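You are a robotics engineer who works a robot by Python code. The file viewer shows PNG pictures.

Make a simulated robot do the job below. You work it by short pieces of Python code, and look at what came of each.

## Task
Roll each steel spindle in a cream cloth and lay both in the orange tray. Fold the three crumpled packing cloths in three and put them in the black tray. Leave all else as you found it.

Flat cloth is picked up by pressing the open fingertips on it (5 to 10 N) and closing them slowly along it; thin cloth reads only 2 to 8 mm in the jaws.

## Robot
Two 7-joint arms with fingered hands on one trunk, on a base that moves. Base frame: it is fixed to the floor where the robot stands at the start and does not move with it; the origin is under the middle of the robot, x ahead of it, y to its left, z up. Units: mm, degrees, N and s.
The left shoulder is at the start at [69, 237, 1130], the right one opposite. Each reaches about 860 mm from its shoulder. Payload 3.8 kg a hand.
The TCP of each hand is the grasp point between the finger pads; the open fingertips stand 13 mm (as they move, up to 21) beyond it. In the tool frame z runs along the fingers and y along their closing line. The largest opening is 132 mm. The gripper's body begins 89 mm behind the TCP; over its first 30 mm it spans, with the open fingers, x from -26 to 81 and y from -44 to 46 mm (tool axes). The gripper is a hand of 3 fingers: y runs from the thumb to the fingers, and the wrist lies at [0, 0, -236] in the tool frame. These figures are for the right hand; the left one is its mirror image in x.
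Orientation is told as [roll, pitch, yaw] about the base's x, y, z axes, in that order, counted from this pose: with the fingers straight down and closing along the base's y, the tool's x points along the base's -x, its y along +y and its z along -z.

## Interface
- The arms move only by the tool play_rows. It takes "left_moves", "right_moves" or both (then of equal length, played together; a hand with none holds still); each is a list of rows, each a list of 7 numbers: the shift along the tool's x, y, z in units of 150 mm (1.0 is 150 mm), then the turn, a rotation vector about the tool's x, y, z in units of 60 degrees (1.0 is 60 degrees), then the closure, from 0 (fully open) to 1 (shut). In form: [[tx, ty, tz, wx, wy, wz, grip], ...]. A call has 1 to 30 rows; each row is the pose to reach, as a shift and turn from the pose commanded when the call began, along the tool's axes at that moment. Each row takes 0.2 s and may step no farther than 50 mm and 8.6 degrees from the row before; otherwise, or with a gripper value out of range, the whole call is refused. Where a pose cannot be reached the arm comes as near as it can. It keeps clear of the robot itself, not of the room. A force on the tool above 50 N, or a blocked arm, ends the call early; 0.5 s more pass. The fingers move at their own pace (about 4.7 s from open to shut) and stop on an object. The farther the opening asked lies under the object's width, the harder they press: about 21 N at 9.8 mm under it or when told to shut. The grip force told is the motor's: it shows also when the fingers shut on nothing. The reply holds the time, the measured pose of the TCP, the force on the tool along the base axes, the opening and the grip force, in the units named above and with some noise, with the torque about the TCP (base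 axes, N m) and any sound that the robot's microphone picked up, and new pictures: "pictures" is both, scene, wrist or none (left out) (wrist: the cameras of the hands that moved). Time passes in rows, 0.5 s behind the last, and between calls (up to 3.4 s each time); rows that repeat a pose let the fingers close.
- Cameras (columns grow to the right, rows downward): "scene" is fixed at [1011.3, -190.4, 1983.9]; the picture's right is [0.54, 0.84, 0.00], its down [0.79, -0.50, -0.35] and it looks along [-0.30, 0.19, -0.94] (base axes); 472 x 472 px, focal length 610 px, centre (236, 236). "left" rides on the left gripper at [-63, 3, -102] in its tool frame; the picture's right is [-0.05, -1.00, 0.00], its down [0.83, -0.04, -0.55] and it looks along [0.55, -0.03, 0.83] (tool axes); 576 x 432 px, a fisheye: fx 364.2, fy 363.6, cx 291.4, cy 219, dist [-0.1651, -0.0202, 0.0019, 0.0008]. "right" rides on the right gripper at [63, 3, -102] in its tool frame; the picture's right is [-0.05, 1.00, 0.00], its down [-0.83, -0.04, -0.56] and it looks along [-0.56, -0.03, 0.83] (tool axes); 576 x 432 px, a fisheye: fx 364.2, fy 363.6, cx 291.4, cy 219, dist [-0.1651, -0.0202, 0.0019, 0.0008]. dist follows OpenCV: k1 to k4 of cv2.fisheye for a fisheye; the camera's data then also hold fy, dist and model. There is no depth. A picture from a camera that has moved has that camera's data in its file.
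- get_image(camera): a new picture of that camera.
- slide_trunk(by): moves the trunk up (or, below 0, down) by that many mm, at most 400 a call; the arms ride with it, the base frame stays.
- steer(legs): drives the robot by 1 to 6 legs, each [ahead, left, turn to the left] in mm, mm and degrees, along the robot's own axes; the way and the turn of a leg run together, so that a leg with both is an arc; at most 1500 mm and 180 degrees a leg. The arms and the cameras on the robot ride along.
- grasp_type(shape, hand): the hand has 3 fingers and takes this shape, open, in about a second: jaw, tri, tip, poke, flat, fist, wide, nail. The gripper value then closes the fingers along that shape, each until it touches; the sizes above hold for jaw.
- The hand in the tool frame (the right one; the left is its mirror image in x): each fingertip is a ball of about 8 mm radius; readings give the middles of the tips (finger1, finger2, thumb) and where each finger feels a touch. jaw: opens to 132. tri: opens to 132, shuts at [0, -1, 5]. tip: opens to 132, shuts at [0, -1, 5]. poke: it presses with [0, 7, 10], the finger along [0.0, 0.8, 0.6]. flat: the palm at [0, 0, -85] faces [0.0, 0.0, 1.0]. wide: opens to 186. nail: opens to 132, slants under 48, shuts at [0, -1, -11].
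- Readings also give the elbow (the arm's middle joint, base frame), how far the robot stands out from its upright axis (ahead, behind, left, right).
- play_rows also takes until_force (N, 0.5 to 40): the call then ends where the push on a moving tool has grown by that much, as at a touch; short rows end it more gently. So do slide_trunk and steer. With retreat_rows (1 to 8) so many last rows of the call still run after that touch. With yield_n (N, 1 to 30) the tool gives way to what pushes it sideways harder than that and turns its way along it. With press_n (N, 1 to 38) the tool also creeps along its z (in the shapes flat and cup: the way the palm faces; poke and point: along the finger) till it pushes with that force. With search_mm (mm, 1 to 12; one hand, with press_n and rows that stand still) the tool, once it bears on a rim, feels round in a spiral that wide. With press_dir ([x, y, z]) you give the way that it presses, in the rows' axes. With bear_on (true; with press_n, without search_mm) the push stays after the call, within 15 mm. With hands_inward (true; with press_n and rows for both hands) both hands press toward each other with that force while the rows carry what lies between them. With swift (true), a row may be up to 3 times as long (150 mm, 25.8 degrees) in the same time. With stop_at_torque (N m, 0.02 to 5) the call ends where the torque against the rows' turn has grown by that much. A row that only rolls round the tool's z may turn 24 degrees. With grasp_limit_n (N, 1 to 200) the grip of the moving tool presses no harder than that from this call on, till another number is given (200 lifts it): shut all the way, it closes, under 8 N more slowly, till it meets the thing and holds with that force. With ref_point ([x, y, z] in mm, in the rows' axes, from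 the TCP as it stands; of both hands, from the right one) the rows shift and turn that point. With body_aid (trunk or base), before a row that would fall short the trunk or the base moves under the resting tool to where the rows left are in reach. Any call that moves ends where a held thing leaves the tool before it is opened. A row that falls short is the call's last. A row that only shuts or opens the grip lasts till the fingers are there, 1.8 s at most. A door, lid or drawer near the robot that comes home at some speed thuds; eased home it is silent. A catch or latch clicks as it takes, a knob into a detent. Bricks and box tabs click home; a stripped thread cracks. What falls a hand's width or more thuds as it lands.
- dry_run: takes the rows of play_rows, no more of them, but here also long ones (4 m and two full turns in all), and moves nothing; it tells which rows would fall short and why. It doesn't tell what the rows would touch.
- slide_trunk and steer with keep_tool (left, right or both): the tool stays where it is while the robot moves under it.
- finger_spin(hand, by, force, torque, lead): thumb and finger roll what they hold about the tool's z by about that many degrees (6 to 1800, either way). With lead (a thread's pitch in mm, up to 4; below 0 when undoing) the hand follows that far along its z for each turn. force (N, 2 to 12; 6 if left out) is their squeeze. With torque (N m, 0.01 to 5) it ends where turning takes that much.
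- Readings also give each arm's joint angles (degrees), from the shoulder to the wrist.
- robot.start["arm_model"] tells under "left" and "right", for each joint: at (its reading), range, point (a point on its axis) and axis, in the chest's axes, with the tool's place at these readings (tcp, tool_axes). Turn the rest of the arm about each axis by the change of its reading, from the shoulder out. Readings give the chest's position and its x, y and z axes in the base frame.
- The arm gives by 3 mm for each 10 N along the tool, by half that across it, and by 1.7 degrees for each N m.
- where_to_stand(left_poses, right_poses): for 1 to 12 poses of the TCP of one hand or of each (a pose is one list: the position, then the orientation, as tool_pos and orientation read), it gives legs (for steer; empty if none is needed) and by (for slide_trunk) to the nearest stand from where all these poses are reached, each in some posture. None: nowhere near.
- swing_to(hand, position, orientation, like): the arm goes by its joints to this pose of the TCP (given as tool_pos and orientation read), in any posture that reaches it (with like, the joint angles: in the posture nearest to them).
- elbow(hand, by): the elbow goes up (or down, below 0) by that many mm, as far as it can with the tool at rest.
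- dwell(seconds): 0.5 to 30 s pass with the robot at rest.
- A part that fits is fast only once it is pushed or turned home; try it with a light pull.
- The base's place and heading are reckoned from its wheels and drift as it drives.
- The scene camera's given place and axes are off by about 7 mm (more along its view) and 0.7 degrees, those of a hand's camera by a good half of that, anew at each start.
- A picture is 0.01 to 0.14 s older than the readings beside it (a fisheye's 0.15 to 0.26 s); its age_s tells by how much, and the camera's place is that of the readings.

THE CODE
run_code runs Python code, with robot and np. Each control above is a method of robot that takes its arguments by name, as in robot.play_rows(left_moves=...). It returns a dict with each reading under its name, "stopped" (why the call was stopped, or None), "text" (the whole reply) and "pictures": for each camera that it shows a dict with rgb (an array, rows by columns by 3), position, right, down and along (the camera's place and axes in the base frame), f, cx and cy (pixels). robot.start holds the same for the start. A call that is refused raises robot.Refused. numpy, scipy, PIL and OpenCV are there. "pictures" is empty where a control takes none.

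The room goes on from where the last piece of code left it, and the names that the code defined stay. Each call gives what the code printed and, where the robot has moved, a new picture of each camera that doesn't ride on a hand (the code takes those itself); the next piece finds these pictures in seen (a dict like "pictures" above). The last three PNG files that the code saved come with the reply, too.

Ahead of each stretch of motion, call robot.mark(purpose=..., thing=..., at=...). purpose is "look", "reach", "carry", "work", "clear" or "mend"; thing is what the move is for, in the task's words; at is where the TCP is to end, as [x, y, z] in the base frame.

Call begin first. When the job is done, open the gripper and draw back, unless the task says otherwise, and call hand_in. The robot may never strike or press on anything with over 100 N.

Request:
begin()

```text
The code runs in /workdir/runs/start0.
time_s: 0.0
left_tool_pos: [448.1, 198.3, 962.1]
left_orientation: [0.0, 0.1, -0.2]
left_contact_force: [0.0, 0.0, 0.0]
left_wrist_torque: [0.0, 0.0, 0.0]
left_finger_gap: 131.9
left_grip_force: 0.0
left_shape: jaw
left_fingertips: [[-12.1, 74.3, 4.7], [12.6, 74.2, 5.2], [-0.8, -74.2, 3.5]]
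left_joint angles: [90.5, 67.8, -51.2, 114.1, -84.8, 101.7, -23.1]
left_elbow: [308.0, 454.9, 1136.1]
right_tool_pos: [488.2, -140.0, 976.7]
right_orientation: [0.0, -0.1, -0.2]
right_contact_force: [0.0, 0.0, 0.0]
right_wrist_torque: [0.0, 0.0, 0.0]
right_finger_gap: 131.9
right_grip_force: 0.0
right_shape: jaw
right_fingertips: [[12.2, 73.7, 5.1], [-12.0, 73.8, 5.0], [0.0, -75.0, 4.0]]
right_joint angles: [99.4, 57.0, -57.2, 102.1, 94.1, -102.2, -22.2]
right_elbow: [350.0, -397.0, 1148.0]
trunk travel left (down, up): [-423.0, 59.0]
robot x, y, heading: [-0.8, 0.8, -0.0]
stands out: [540.0, 280.0, 520.0, 460.0]
chest position: [24.2, 0.1, 1125.6]
chest axes: [[0.937, 0.0, -0.3493], [0.0, 1.0, 0.0], [0.3493, 0.0, 0.937]]
at 0 s; pictures: scene
```

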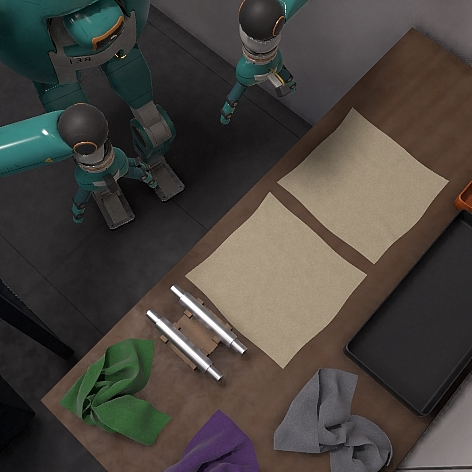

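```python
from PIL import Image
import json
print(robot.start.keys())
print({k:v for k,v in robot.start.items() if k not in ('pictures','text')})
for c in ['scene','left','right']:
    r=robot.get_image(camera=c)
    p=r['pictures'][c]
    print(c,{k:v for k,v in p.items() if k!='rgb'})
    im=Image.fromarray(p['rgb'])
    if c=='scene': im=im.resize((1416,1416),Image.LANCZOS)
    im.save(f'{c}.png')
```

```text
dict_keys(['stopped', 'text', 'time_s', 'left_tool_pos', 'left_orientation', 'left_contact_force', 'left_wrist_torque', 'left_finger_gap', 'left_grip_force', 'left_shape', 'left_fingertips', 'left_joint angles', 'left_elbow', 'right_tool_pos', 'right_orientation', 'right_contact_force', 'right_wrist_torque', 'right_finger_gap', 'right_grip_force', 'right_shape', 'right_fingertips', 'right_joint angles', 'right_elbow', 'trunk travel left (down, up)', 'robot x, y, heading', 'stands out', 'chest position', 'chest axes', 'pictures', 'arm_model'])
{'stopped': None, 'time_s': 0.0, 'left_tool_pos': [448.1, 198.3, 962.1], 'left_orientation': [0.0, 0.1, -0.2], 'left_contact_force': [0.0, 0.0, 0.0], 'left_wrist_torque': [0.0, 0.0, 0.0], 'left_finger_gap': 131.9, 'left_grip_force': 0.0, 'left_shape': 'jaw', 'left_fingertips': [[-12.1, 74.3, 4.7], [12.6, 74.2, 5.2], [-0.8, -74.2, 3.5]], 'left_joint angles': [90.5, 67.8, -51.2, 114.1, -84.8, 101.7, -23.1], 'left_elbow': [308.0, 454.9, 1136.1], 'right_tool_pos': [488.2, -140.0, 976.7], 'right_orientation': [0.0, -0.1, -0.2], 'right_contact_force': [0.0, 0.0, 0.0], 'right_wrist_torque': [0.0, 0.0, 0.0], 'right_finger_gap': 131.9, 'right_grip_force': 0.0, 'right_shape': 'jaw', 'right_fingertips': [[12.2, 73.7, 5.1], [-12.0, 73.8, 5.0], [0.0, -75.0, 4.0]], 'right_joint angles': [99.4, 57.0, -57.2, 102.1, 94.1, -102.2, -22.2], 'right_elbow':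 [350.0, -397.0, 1148.0], 'trunk travel left (down, up)': [-423.0, 59.0], 'robot x, y, heading': [-0.8, 0.8, -0.0], 'stands out': [540.0, 280.0, 520.0, 460.0], 'chest position': [24.2, 0.1, 1125.6], 'chest axes': [[0.937, 0.0, -0.3493], [0.0, 1.0, 0.0], [0.3493, 0.0, 0.937]], 'arm_model': {'left': {'at': [90.54, 67.81, -51.23, 114.09, -84.78, 101.72, -23.05], 'range': [[-66.0, 170.0], [-23.0, 147.0], [-147.0, 147.0], [2.0, 144.0], [-164.0, 164.0], [-115.0, 115.0], [-172.0, 172.0]], 'point': [[20.0, 173.9, 0.0], [40.4, 236.8, 19.7], [101.8, 308.1, 42.3], [262.6, 454.8, 108.7], [314.1, 380.8, 151.2], [372.0, 198.2, 216.4], [391.1, 198.2, 164.8]], 'axis': [[0.0, -0.9553, -0.2955], [-0.0094, -0.2955, 0.9553], [-0.6344, -0.7367, -0.2342], [0.4914, -0.1504, -0.8579], [-0.2858, 0.9026, -0.322], [0.864, 0.3881, 0.3208], [-0.3478, -0.0007, 0.9376]], 'slides': [False, False, False, False, False, False, False], 'tcp': [454.2, 198.3, -5.2], 'tool_axes': [[-0.9376, 0.0038, -0.3478], [0.0034, 1.0, 0.002], [0.3478, 0.0007, -0.9376]]}, 'right': {'at': [99.44, 57.02, -57.24, 102.1, 94.1, -102.22, -22.23], 'range': [[-66.0, 170.0], [-23.0, 147.0], [-147.0, 147.0], [2.0, 144.0], [-164.0, 164.0], [-115.0, 115.0], [-172.0, 172.0]], 'point': [[20.0, -173.9, 0.0], [40.1, -235.9, 22.7], [113.4, -291.5, 52.6], [297.4, -397.5, 134.5], [348.2, -323.1, 177.3], [403.6, -140.3, 244.0], [423.0, -140.2, 192.5]], 'axis': [[0.0, -0.9553, 0.2955], [0.1641, -0.2915, -0.9424], [0.7575, -0.5747, 0.3097], [-0.4799, -0.1687, 0.861], [0.274, 0.9035, 0.3297], [0.8657, -0.381, 0.3248], [0.3516, 0.0008, -0.9362]], 'slides': [False, False, False, False, False, False, False], 'tcp': [486.7, -140.1, 22.8], 'tool_axes': [[-0.9362, 0.0029, -0.3516], [0.0025, 1.0, 0.0018], [0.3516, 0.0008, -0.9362]]}}}
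scene {'position': array([1011.3, -190.4, 1983.9]), 'right': array([0.5384, 0.8427, 0.    ]), 'down': array([ 0.7883, -0.5036, -0.3534]), 'along': array([-0.2978,  0.1902, -0.9355]), 'f': 609.7, 'cx': 236.0, 'cy': 236.0, 'age_s': 0.093}
left {'position': array([ 511.3,  202. , 1064.8]), 'right': array([ 0.0489, -0.9989, -0.0024]), 'down': array([-0.8293, -0.042 ,  0.5572]), 'along': array([-0.5567, -0.0253, -0.8303]), 'f': 364.2, 'cx': 291.4, 'cy': 219.0, 'fy': 363.6, 'dist': array([-0.1651, -0.0202,  0.0019,  0.0008]), 'model': 'fisheye', 'age_s': 0.161}
right {'position': array([ 426.4, -135. , 1078.9]), 'right': array([0.054 , 0.9985, 0.0024]), 'down': array([ 0.8297, -0.0462,  0.5563]), 'along': array([ 0.5556, -0.028 , -0.831 ]), 'f': 364.2, 'cx': 291.4, 'cy': 219.0, 'fy': 363.6, 'dist': array([-0.1651, -0.0202,  0.0019,  0.0008]), 'model': 'fisheye', 'age_s': 0.193}
at 0 s; pictures: scene.png, left.png, right.png
```

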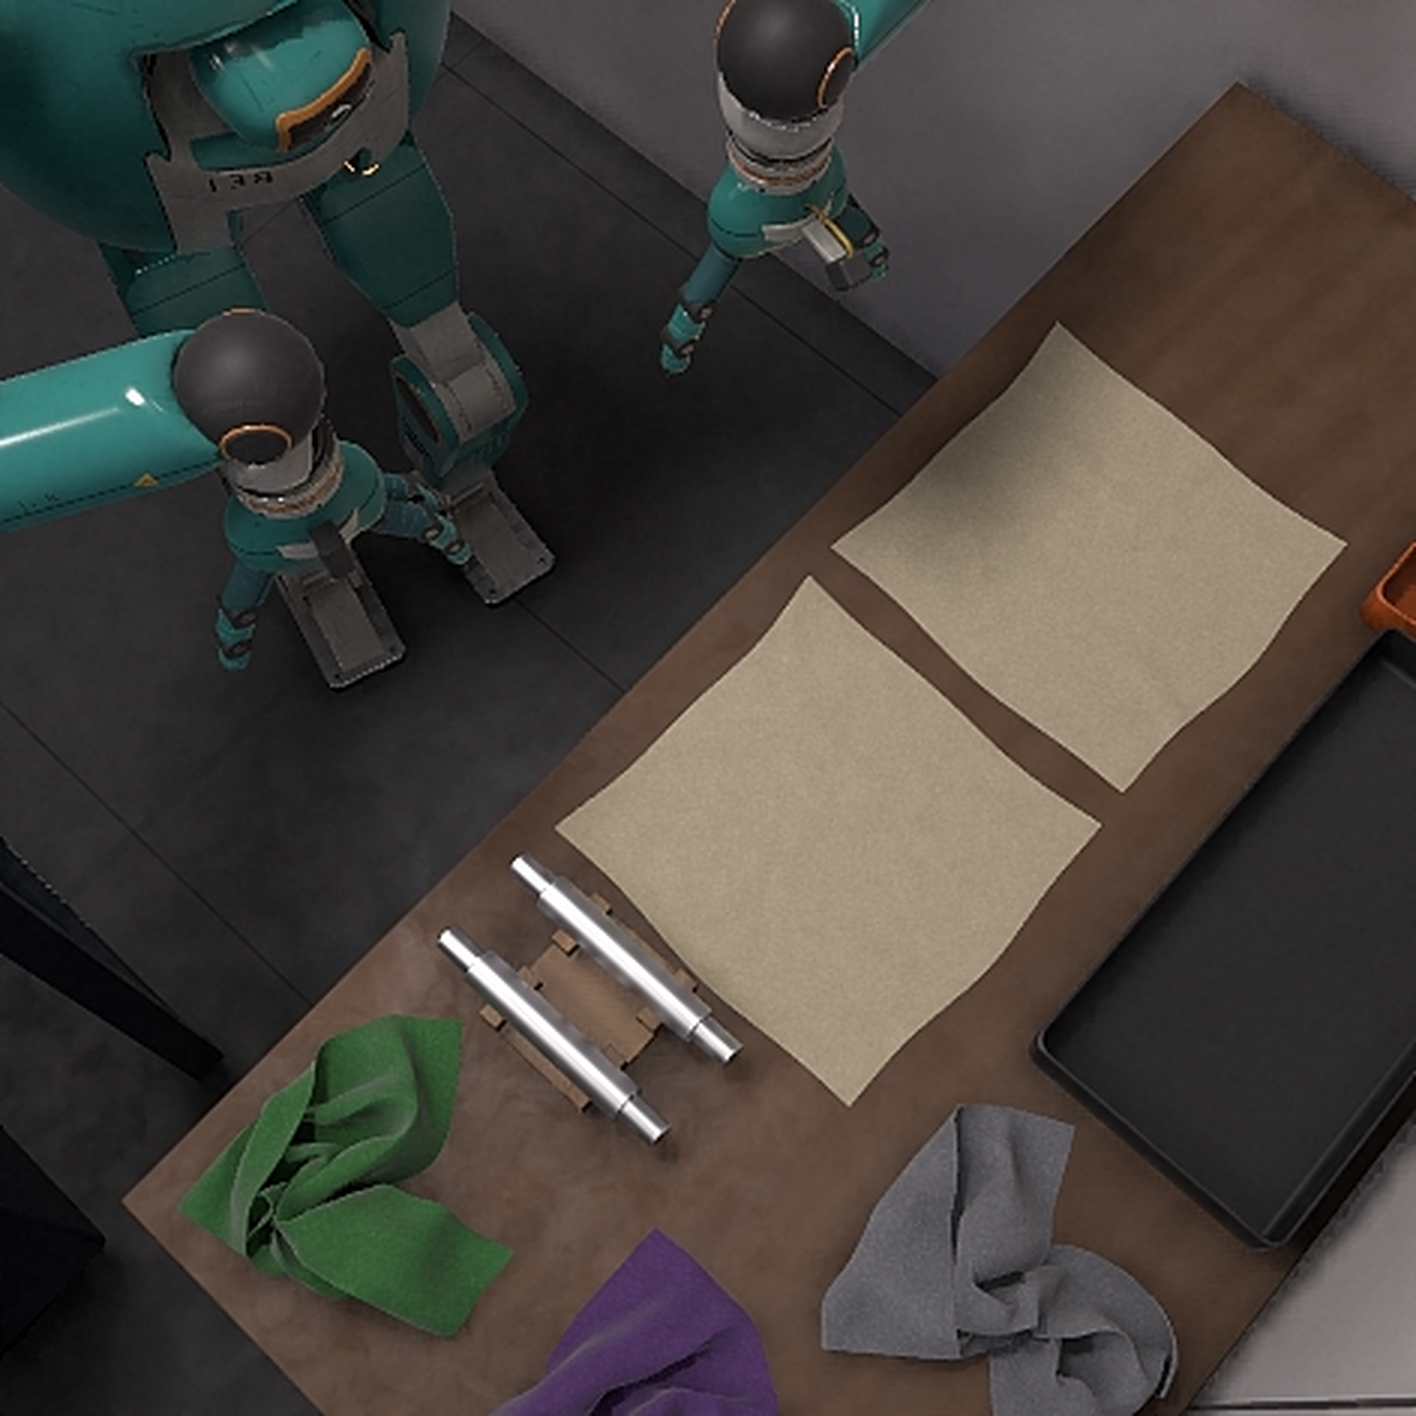

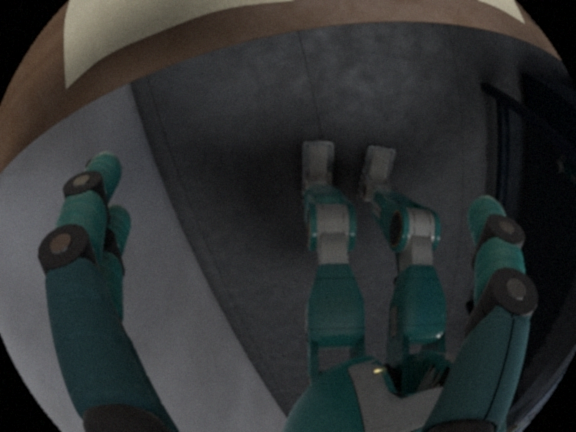

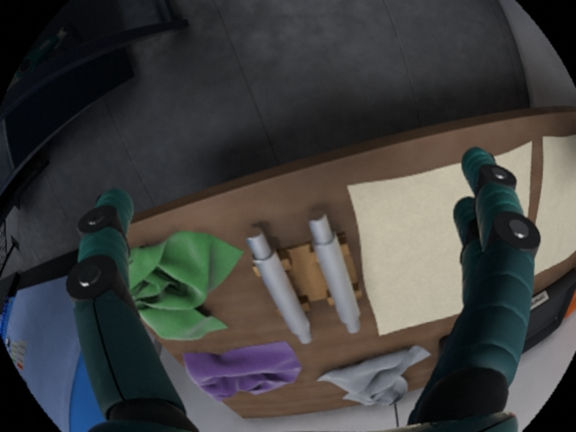

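```python
import cv2
from scipy.spatial.transform import Rotation as Rot
def ray(p,u,v):
    if p.get('model')=='fisheye':
        K=np.array([[p['f'],0,p['cx']],[0,p['fy'],p['cy']],[0,0,1.]])
        xy=cv2.fisheye.undistortPoints(np.array([[[u,v]]],float),K,np.array(p['dist'],float))[0,0]
    else:
        xy=np.array([(u-p['cx'])/p['f'],(v-p['cy'])/p['f']])
    d=xy[0]*np.array(p['right'])+xy[1]*np.array(p['down'])+np.array(p['along'])
    return np.array(p['position'],float),d/np.linalg.norm(d)
def onz(p,u,v,z):
    o,d=ray(p,u,v); return o+d*(z-o[2])/d[2]
def proj(p,P):
    P=np.atleast_2d(np.array(P,float))-p['position']
    x=P@p['right'];y=P@p['down'];z=P@p['along']
    if p.get('model')=='fisheye':
        r=np.hypot(x,y);th=np.arctan2(r,z);k=p['dist']
        td=th*(1+k[0]*th**2+k[1]*th**4+k[2]*th**6+k[3]*th**8)
        s=td/np.maximum(r,1e-9)
        u=p['f']*x*s+p['cx']; v=p['fy']*y*s+p['cy']
        u=np.where(th>1.25,-1e4,u)
        return np.stack([u,v],-1)
    return np.stack([p['f']*x/z+p['cx'],p['f']*y/z+p['cy']],-1)
def tri(obs):
    A=np.zeros((3,3));b=np.zeros(3);rs=[]
    for p,u,v in obs:
        o,d=ray(p,u,v);M=np.eye(3)-np.outer(d,d);A+=M;b+=M@o;rs.append((o,M))
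    X=np.linalg.solve(A,b)
    return X.round(1),[round(float(np.linalg.norm(M@(X-o))),1) for o,M in rs]
def pic(c):
    return robot.get_image(camera=c)['pictures'][c]
S0=pic('scene');R0=pic('right');L0=pic('left')
def s3(u,v): return ((u+.5)/3-.5,(v+.5)/3-.5)
pairs=[((556,828),(348,186)),((850,1105),(379,335)),((809,575),(532,142)),((832,547),(543,137)),((462,1022),(243,252)),((513,1252),(227,327)),((655,1230),(286,342))]
for a,b in pairs:
    print(tri([(S0,*s3(*a)),(R0,*b)]))
print(tri([(S0,*s3(1058,321)),(L0,66,88)]))
print(tri([(S0,*s3(809,575)),(L0,524,22)]))
Image.fromarray(R0['rgb']).resize((1728,1296),Image.LANCZOS).save('right.png')
```

```text
(array([626.3, -77.8, 717.3]), [2.3, 2.3])
(array([905.1, -11. , 724.1]), [2.5, 2.5])
(array([556.2, 191.4, 721.5]), [3.4, 3.4])
(array([545.1, 219.9, 720.9]), [4.1, 4.1])
(array([ 712.1, -206.9,  722.8]), [4.2, 4.2])
(array([ 863.3, -255. ,  725.1]), [4.7, 4.7])
(array([ 902.9, -166.3,  726.6]), [2.4, 2.4])
(array([458.7, 507.3, 680.1]), [4.5, 4.5])
(array([590.4, 107.4, 927.1]), [45.6, 45.6])
at 0 s; pictures: right.png
```

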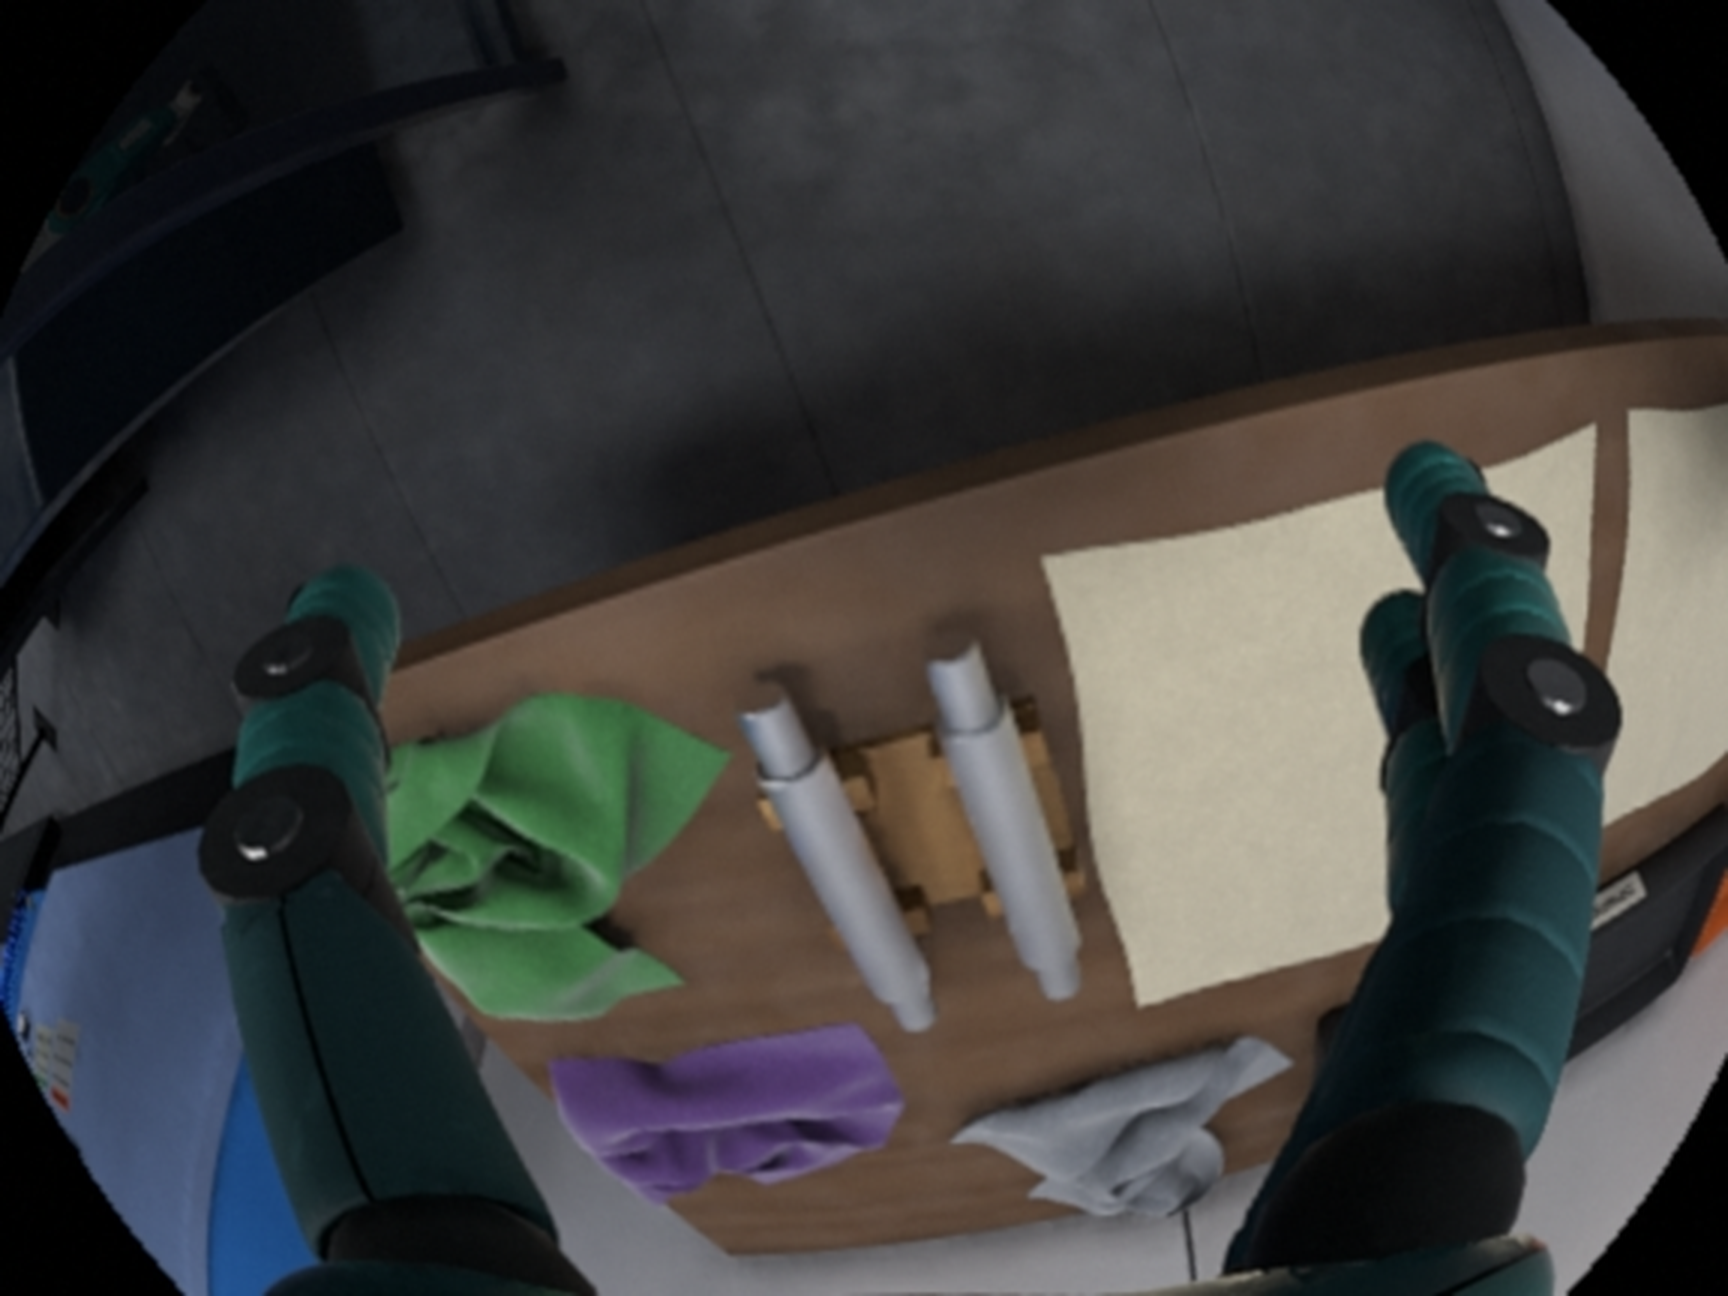

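```python
from PIL import ImageDraw
ZT=721
for n,a in dict(c1=(122,1200),c2=(1238,82),back=(1195,1410),back2=(1415,1140),side=(325,1415),side2=(1415,207),
  A1=(556,828),A2=(809,575),A3=(1101,824),A4=(850,1105),B1=(832,547),B2=(1058,321),B3=(1347,544),B4=(1123,793)).items():
    print(n,onz(S0,*s3(*a),ZT).round(0))
for n,a in dict(s1a=(518,861),s1b=(735,1056),s2a=(444,935),s2b=(661,1136)).items(): print(n,onz(S0,*s3(*a),750).round(0))
print(tri([(S0,*s3(518,861)),(R0,*s3(952,655))]),tri([(S0,*s3(735,1056)),(R0,*s3(1062,985))]))
print(tri([(S0,*s3(444,935)),(R0,*s3(763,705))]),tri([(S0,*s3(661,1136)),(R0,*s3(918,1020))]))
def topview(p,x0,x1,y0,y1,z,s=1.0,grid=100,ang=0,org=(0,0)):
    # image up=+x, left=+y ; coordinates in a frame turned by ang about org
    H=int((x1-x0)*s);W=int((y1-y0)*s)
    X=x1-(np.arange(H)+.5)/s;Y=y1-(np.arange(W)+.5)/s
    XX,YY=np.meshgrid(X,Y,indexing='ij')
    c,sn=np.cos(np.radians(ang)),np.sin(np.radians(ang))
    P=np.stack([org[0]+c*XX-sn*YY,org[1]+sn*XX+c*YY,np.full_like(XX,z)],-1).reshape(-1,3)
    uv=proj(p,P).reshape(H,W,2).astype(np.float32)
    im=cv2.remap(p['rgb'],uv[...,0],uv[...,1],cv2.INTER_CUBIC)
    im=Image.fromarray(im)
    if grid:
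        d=ImageDraw.Draw(im,'RGBA')
        for x in range(int(np.ceil(x0/grid)*grid),int(x1)+1,grid):
            d.line([(0,(x1-x)*s),(W,(x1-x)*s)],fill=(0,255,255,70));d.text((2,(x1-x)*s),str(x),fill=(255,255,0))
        for y in range(int(np.ceil(y0/grid)*grid),int(y1)+1,grid):
            d.line([((y1-y)*s,0),((y1-y)*s,H)],fill=(0,255,255,70));d.text(((y1-y)*s+2,2),str(y),fill=(255,255,0))
    return im
topview(S0,300,1400,-700,900,ZT).save('a.png')
topview(R0,300,1400,-700,900,ZT).save('b.png')
```

```text
c1 [ 694. -454.  721.]
c2 [372. 750. 721.]
back [1185.   70.  721.]
back2 [1130.  301.  721.]
side [ 886. -404.  721.]
side2 [550. 794. 721.]
A1 [627. -76. 721.]
A2 [559. 189. 721.]
A3 [836. 257. 721.]
A4 [904.  -8. 721.]
B1 [548. 217. 721.]
B2 [480. 481. 721.]
B3 [758. 550. 721.]
B4 [826. 284. 721.]
s1a [ 642. -113.  750.]
s1b [838. -59. 750.]
s2a [ 660. -183.  750.]
s2b [ 856. -129.  750.]
(array([ 643.7, -116. ,  754.5]), [2.5, 2.5]) (array([839.2, -62.7, 754.6]), [3.1, 3.1])
(array([ 661.6, -185.7,  755.5]), [2.7, 2.7]) (array([ 857.1, -133. ,  757.4]), [3.4, 3.4])
at 0 s; pictures: a.png, b.png
```

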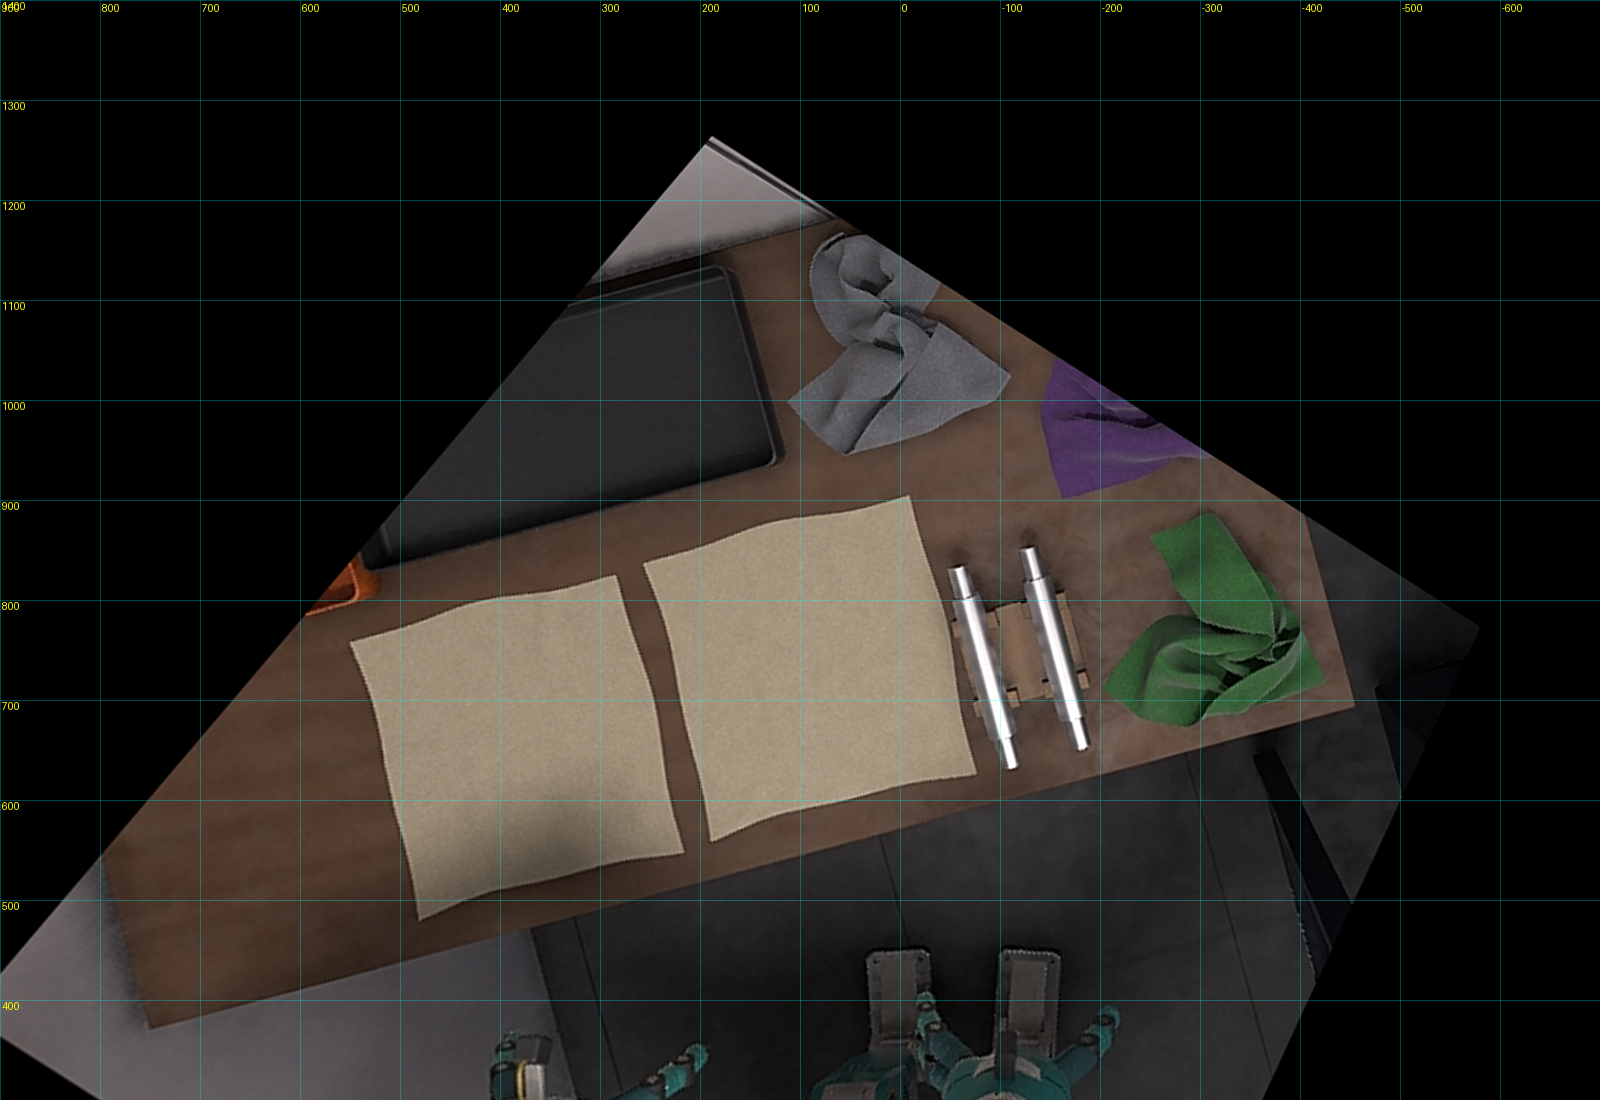

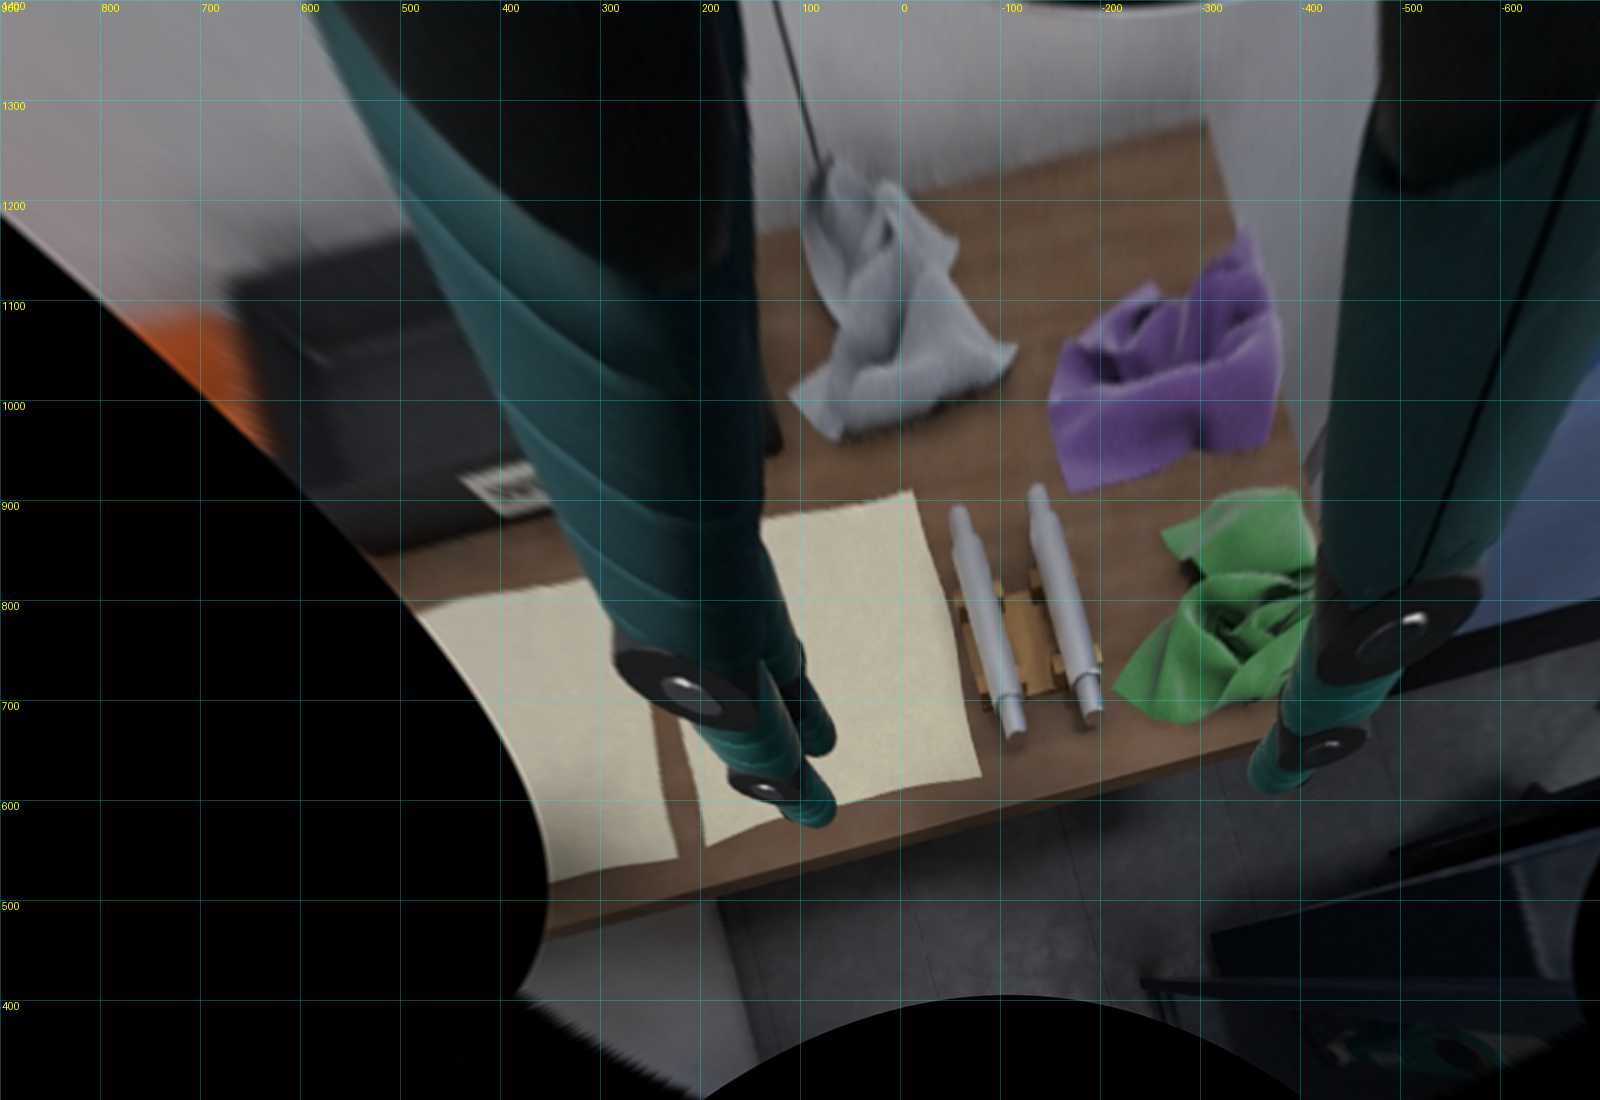

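```python
import time
ANG=14.95
RT=Rot.from_euler('z',ANG,degrees=True).as_matrix()
def T2B(p): return RT@np.array(p,float)
def B2T(p): return RT.T@np.array(p,float)
for n,a in dict(lfoot=(495,600),lfoot2=(553,565),rfoot=(335,685),rfoot2=(403,655),rackleg=(215,1070),blk=(102,1243),wallbase1=(900,413),wallbase2=(445,55)).items():
    print(n,B2T(onz(S0,*s3(*a),0)).round(0))
for n,a in dict(rackleg=(563,72),blk=(402,228),wall=(1585,320),wall2=(1495,5)).items(): print('R',n,B2T(onz(R0,*s3(*a),0)).round(0))
topview(S0,-500,1100,-1100,1000,0,s=0.6,ang=ANG).save('a.png')
topview(R0,-500,1100,-1100,1000,0,s=0.6,ang=ANG).save('b.png')
topview(L0,-700,1100,-1100,1000,0,s=0.6,ang=ANG).save('c.png')
```

```text
lfoot [141.  38.   0.]
lfoot2 [160. 118.   0.]
rfoot [  80. -164.    0.]
rfoot2 [112. -85.   0.]
rackleg [ 310. -559.   -0.]
blk [ 357. -760.    0.]
wallbase1 [332. 555.   0.]
wallbase2 [-472.  560.   -0.]
R rackleg [ 269. -542.    0.]
R blk [ 354. -782.    0.]
R wall [841. 617.   0.]
R wall2 [338. 628.   0.]
at 0 s; pictures: a.png, b.png, c.png
```

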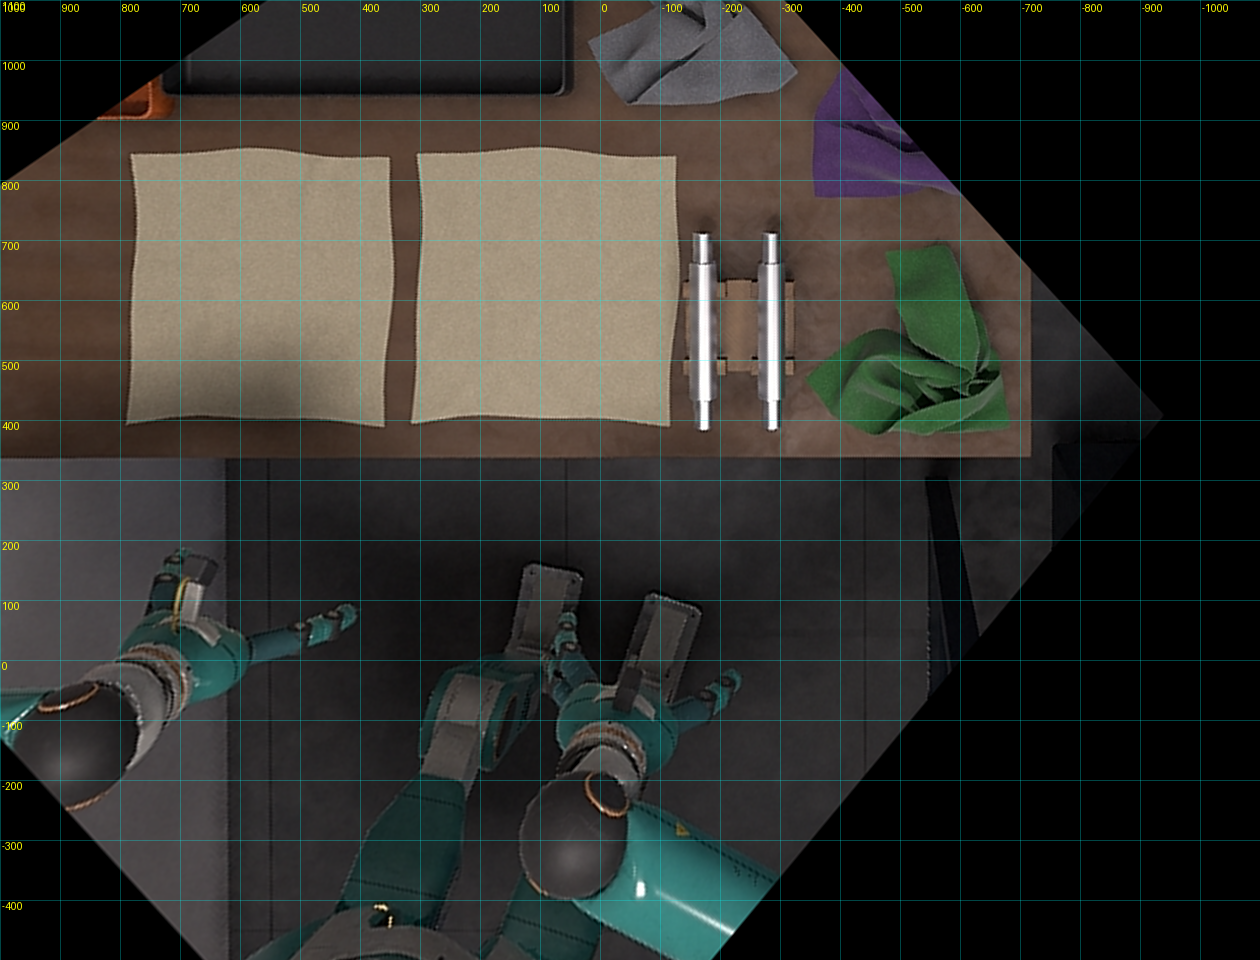

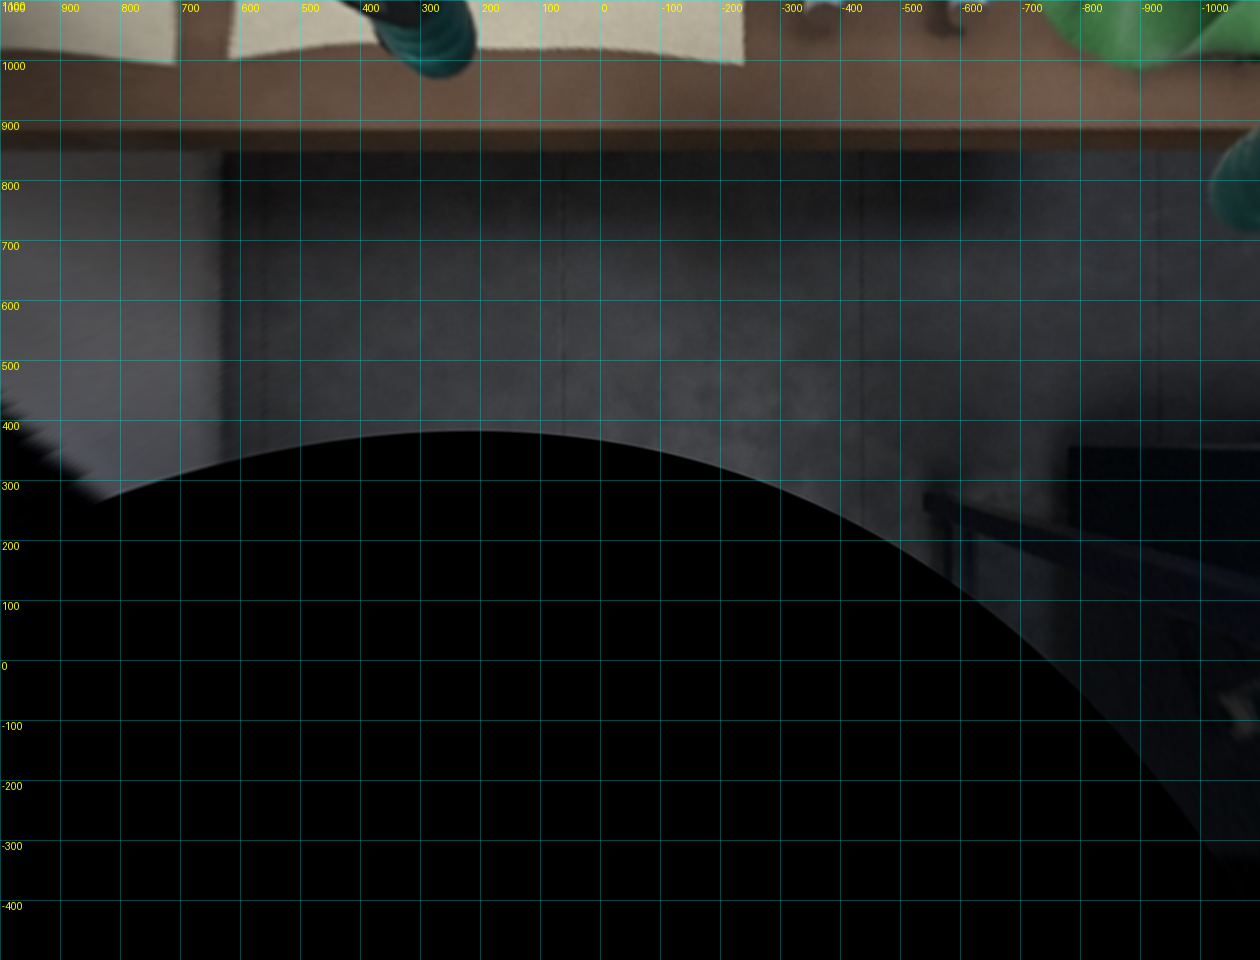

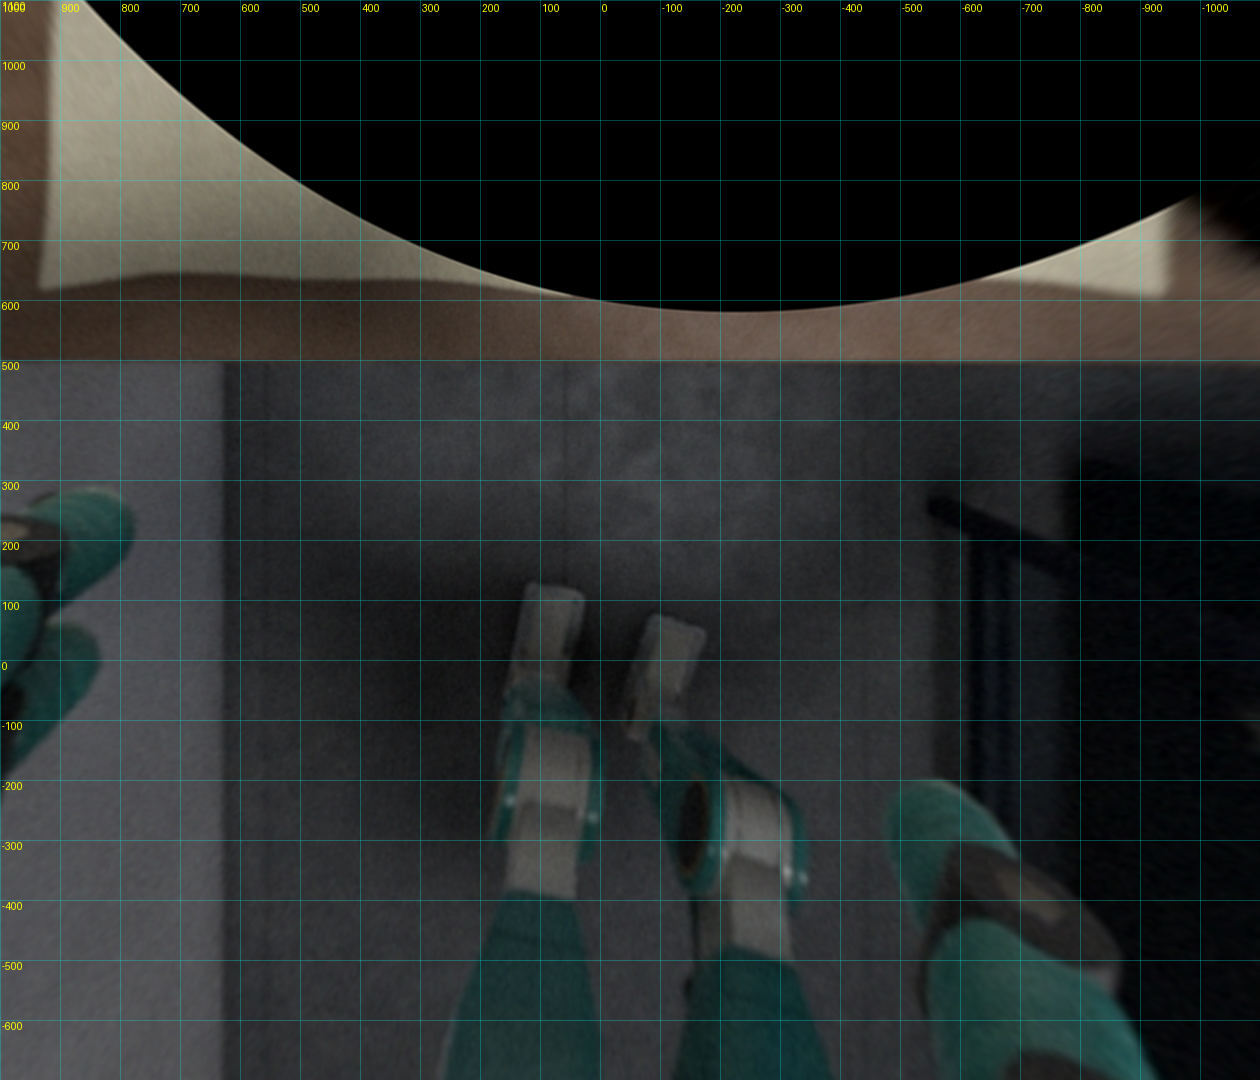

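```python
from scipy.spatial.transform import Slerp
R00=np.diag([-1.,1,-1])
def o2R(o): return Rot.from_euler('xyz',o,degrees=True).as_matrix()@R00
def R2o(R): return Rot.from_matrix(R@R00).as_euler('xyz',degrees=True)
def rz(a): return Rot.from_euler('z',a,degrees=True).as_matrix()
def ry(a): return Rot.from_euler('y',a,degrees=True).as_matrix()
def rx(a): return Rot.from_euler('x',a,degrees=True).as_matrix()
def ori(yaw,fwd=0,left=0):
    # tool orientation in the table frame: yaw about vertical, then fingers tilted forward (+x) / to the left (+y)
    return rx(left)@ry(-fwd)@rz(yaw)@R00
LAST=dict(robot.start)
def rel(p0,R0_,p,R,g):
    return list(R0_.T@(np.array(p)-p0)/150)+list(np.degrees(Rot.from_matrix(R0_.T@R).as_rotvec())/60)+[float(g)]
def dry_rel(hand,poses,base):
    # poses in the table frame, tested as if the base stood at base=(x',y') facing the table
    p0=np.array(LAST[hand+'_tool_pos']);R0_=o2R(LAST[hand+'_orientation'])
    bx,by,bh=LAST['robot x, y, heading']
    rows=[rel(p0,R0_,rz(bh)@(np.array(p,float)-[base[0],base[1],0])+[bx,by,0],rz(bh)@R,0.5) for p,R in poses]
    return robot.dry_run(**{hand+'_moves':rows})
for base in [(250,20),(330,20)]:
    print('=====',base)
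    for h,y in [('right',-172),('left',-32),('right',131),('left',271)]:
        r=dry_rel(h,[((620,y,800),ori(90)),((620,y,730),ori(90)),((700,y,820),ori(90)),((770,y,740),ori(90)),((720,y,830),ori(90,45)),((687,y,805),ori(90,85)),((870,y,805),ori(90,85)),((970,y,805),ori(90,85))],base)
        print(h,y,r['text'])
# finger geometry from the hand camera
Rr=o2R(LAST['right_orientation']);pr=np.array(LAST['right_tool_pos'])
def ontool(p,pr,Rr,u,v,x):
    o,d=ray(p,u,v);o=Rr.T@(o-pr);d=Rr.T@d
    return (o+d*(x-o[0])/d[0]).round(0)
for n,a,x in [('th j1',(268,838),12),('th j2',(287,660),10),('th tip',(345,615),0),('f j1',(1555,692),23),('f j2',(1495,522),22),('f tip',(1430,485),12)]:
    print(n,ontool(R0,pr,Rr,*s3(*a),x))
```

```text
===== (250, 20)
right -172 every row is in reach
right fingertips at the last pose, as now bent (base frame): [[718.0, -203.0, 731.0], [718.0, -179.0, 731.0], [730.0, -191.0, 880.0]]
left -32 left hand would fall short: row 3, 4, 5 (row 3: the arm would meet the other arm; short by 33.0 mm and 0.0 degrees; another posture of the arm reaches the last pose; with body_aid the robot looks for a place from which the rows are in reach)
left fingertips at the last pose, as now bent (base frame): [[718.0, -39.0, 731.0], [718.0, -63.0, 731.0], [730.0, -51.0, 879.0]]
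right 131 right hand would fall short: row 3, 4, 5 (row 3: the arm would meet the other arm; short by 68.0 mm and 0.0 degrees; another posture of the arm reaches the last pose; with body_aid the robot looks for a place from which the rows are in reach)
right fingertips at the last pose, as now bent (base frame): [[718.0, 100.0, 731.0], [718.0, 124.0, 731.0], [730.0, 112.0, 880.0]]
left 271 left hand would fall short: row 6, 7, 8 (row 6: joint 5 at its end (1 is at the shoulder); short by 40.0 mm and 43.0 degrees; another posture of the arm reaches the last pose; with body_aid the robot looks for a place from which the rows are in reach)
left fingertips at the last pose, as now bent (base frame): [[718.0, 264.0, 731.0], [718.0, 240.0, 731.0], [730.0, 252.0, 879.0]]
===== (330, 20)
right -172 right hand would fall short: row 5, 6, 7 (row 5: joint 4 at its end (1 is at the shoulder); short by 25.0 mm and 11.0 degrees; another posture of the arm reaches the last pose; with body_aid the robot looks for a place from which the rows are in reach)
right fingertips at the last pose, as now bent (base frame): [[638.0, -203.0, 731.0], [638.0, -179.0, 731.0], [650.0, -191.0, 880.0]]
left -32 left hand would fall short: row 4, 6, 7 (row 4: the arm would meet the other arm; short by 21.0 mm and 0.0 degrees; another posture of the arm reaches the last pose; with body_aid the robot looks for a place from which the rows are in reach)
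left fingertips at the last pose, as now bent (base frame): [[638.0, -39.0, 731.0], [638.0, -63.0, 731.0], [650.0, -51.0, 879.0]]
right 131 right hand would fall short: row 4, 6 (row 4: the arm would meet the other arm; short by 53.0 mm and 0.0 degrees; another posture of the arm reaches the last pose; with body_aid the robot looks for a place from which the rows are in reach)
right fingertips at the last pose, as now bent (base frame): [[638.0, 100.0, 731.0], [638.0, 124.0, 731.0], [650.0, 112.0, 880.0]]
left 271 left hand would fall short: row 5, 6, 7, 8 (row 5: joint 4, 5 at its end (1 is at the shoulder); short by 26.0 mm and 12.0 degrees; another posture of the arm reaches the last pose; with body_aid the robot looks for a place from which the rows are in reach)
left fingertips at the last pose, as now bent (base frame): [[638.0, 264.0, 731.0], [638.0, 240.0, 731.0], [650.0, 252.0, 879.0]]
th j1 [ 12. -47. -50.]
th j2 [ 10. -61. -20.]
th tip [  0. -68.   6.]
f j1 [ 23.  52. -53.]
f j2 [ 22.  63. -24.]
f tip [12. 72.  6.]
at 0 s; pictures: scene
```

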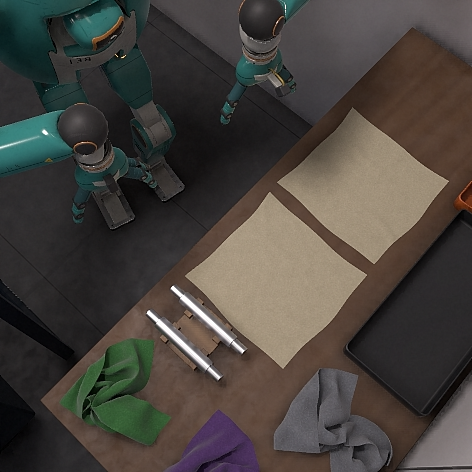

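```python
AM=robot.start['arm_model']
def fk(h,q):
    m=AM[h];R=np.eye(3);t=np.zeros(3);pts=[]
    for i in range(7):
        a=np.array(m['axis'][i]);a=a/np.linalg.norm(a);p=np.array(m['point'][i])
        pts.append(R@p+t)
        Ri=Rot.from_rotvec(a*np.radians(q[i]-m['at'][i])).as_matrix()
        t=R@(p-Ri@p)+t;R=R@Ri
    return R@np.array(m['tcp'])+t,R@np.array(m['tool_axes']).T,pts
C=np.array(LAST['chest axes']).T;cp=np.array(LAST['chest position'])
for h in ['left','right']:
    p,R,pts=fk(h,LAST[h+'_joint angles']);print(C@p+cp,R2o(C@R),C@pts[3]+cp)
def pose6(p,R): return list(np.round(T2B(p),1))+list(np.round(R2o(RT@R),1))
for name,kw in dict(
  orange=dict(left_poses=[pose6((1030,460,850),ori(90)),pose6((1030,460,745),ori(90))]),
  orange25=dict(left_poses=[pose6((1030,460,850),ori(90,20)),pose6((1030,460,745),ori(90,20))]),
  black=dict(left_poses=[pose6((1040,200,850),ori(90)),pose6((1040,200,745),ori(90))],right_poses=[pose6((1040,-20,850),ori(90)),pose6((1040,-20,745),ori(90))]),
  ).items():
    r=robot.where_to_stand(**kw);print(name,r['text'])
for n,a,b in [('blk near right',(1035,1052),None),('blk far right',(1270,1245),None),('blk near left',(1385,630),None),('or',(1365,605),None)]:
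    for z in (721,750,780): print(n,z,B2T(onz(S0,*s3(*a),z)).round(0))
Image.fromarray(S0['rgb'][160:440,320:472]).resize((152*5,280*5),Image.LANCZOS).point(lambda v:min(255,int(255*(v/255)**0.6))).save('a.png')
Image.fromarray(R0['rgb'][230:380,420:576]).resize((156*6,150*6),Image.LANCZOS).rotate(180).point(lambda v:min(255,int(255*(v/255)**0.6))).save('b.png')
```

```text
[447.97731073 198.29801476 961.94600163] [ 0.01086743  0.08426097 -0.27367721] [ 308.21414191  454.91520294 1135.55944088]
[ 488.15887179 -139.77666695  976.84602871] [ 0.09704662 -0.12577998 -0.18959461] [ 349.87222261 -397.36972714 1147.53779073]
orange legs: [[375.0, 300.0, 0.0]]
by: 0.0
orange25 legs: [[375.0, 150.0, 0.0]]
by: 0.0
black legs: [[450.0, 225.0, 0.0], [0.0, 0.0, 15.0]]
by: 0.0
blk near right 721 [ 942. -128.  721.]
blk near right 750 [ 942. -135.  750.]
blk near right 780 [ 941. -143.  780.]
blk far right 721 [1138. -122.  721.]
blk far right 750 [1133. -130.  750.]
blk far right 780 [1128. -137.  780.]
blk near left 721 [937. 296. 721.]
blk near left 750 [937. 279. 750.]
blk near left 780 [937. 262. 780.]
or 721 [914. 303. 721.]
or 750 [914. 286. 750.]
or 780 [915. 268. 780.]
at 0 s; pictures: scene, a.png, b.png
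```

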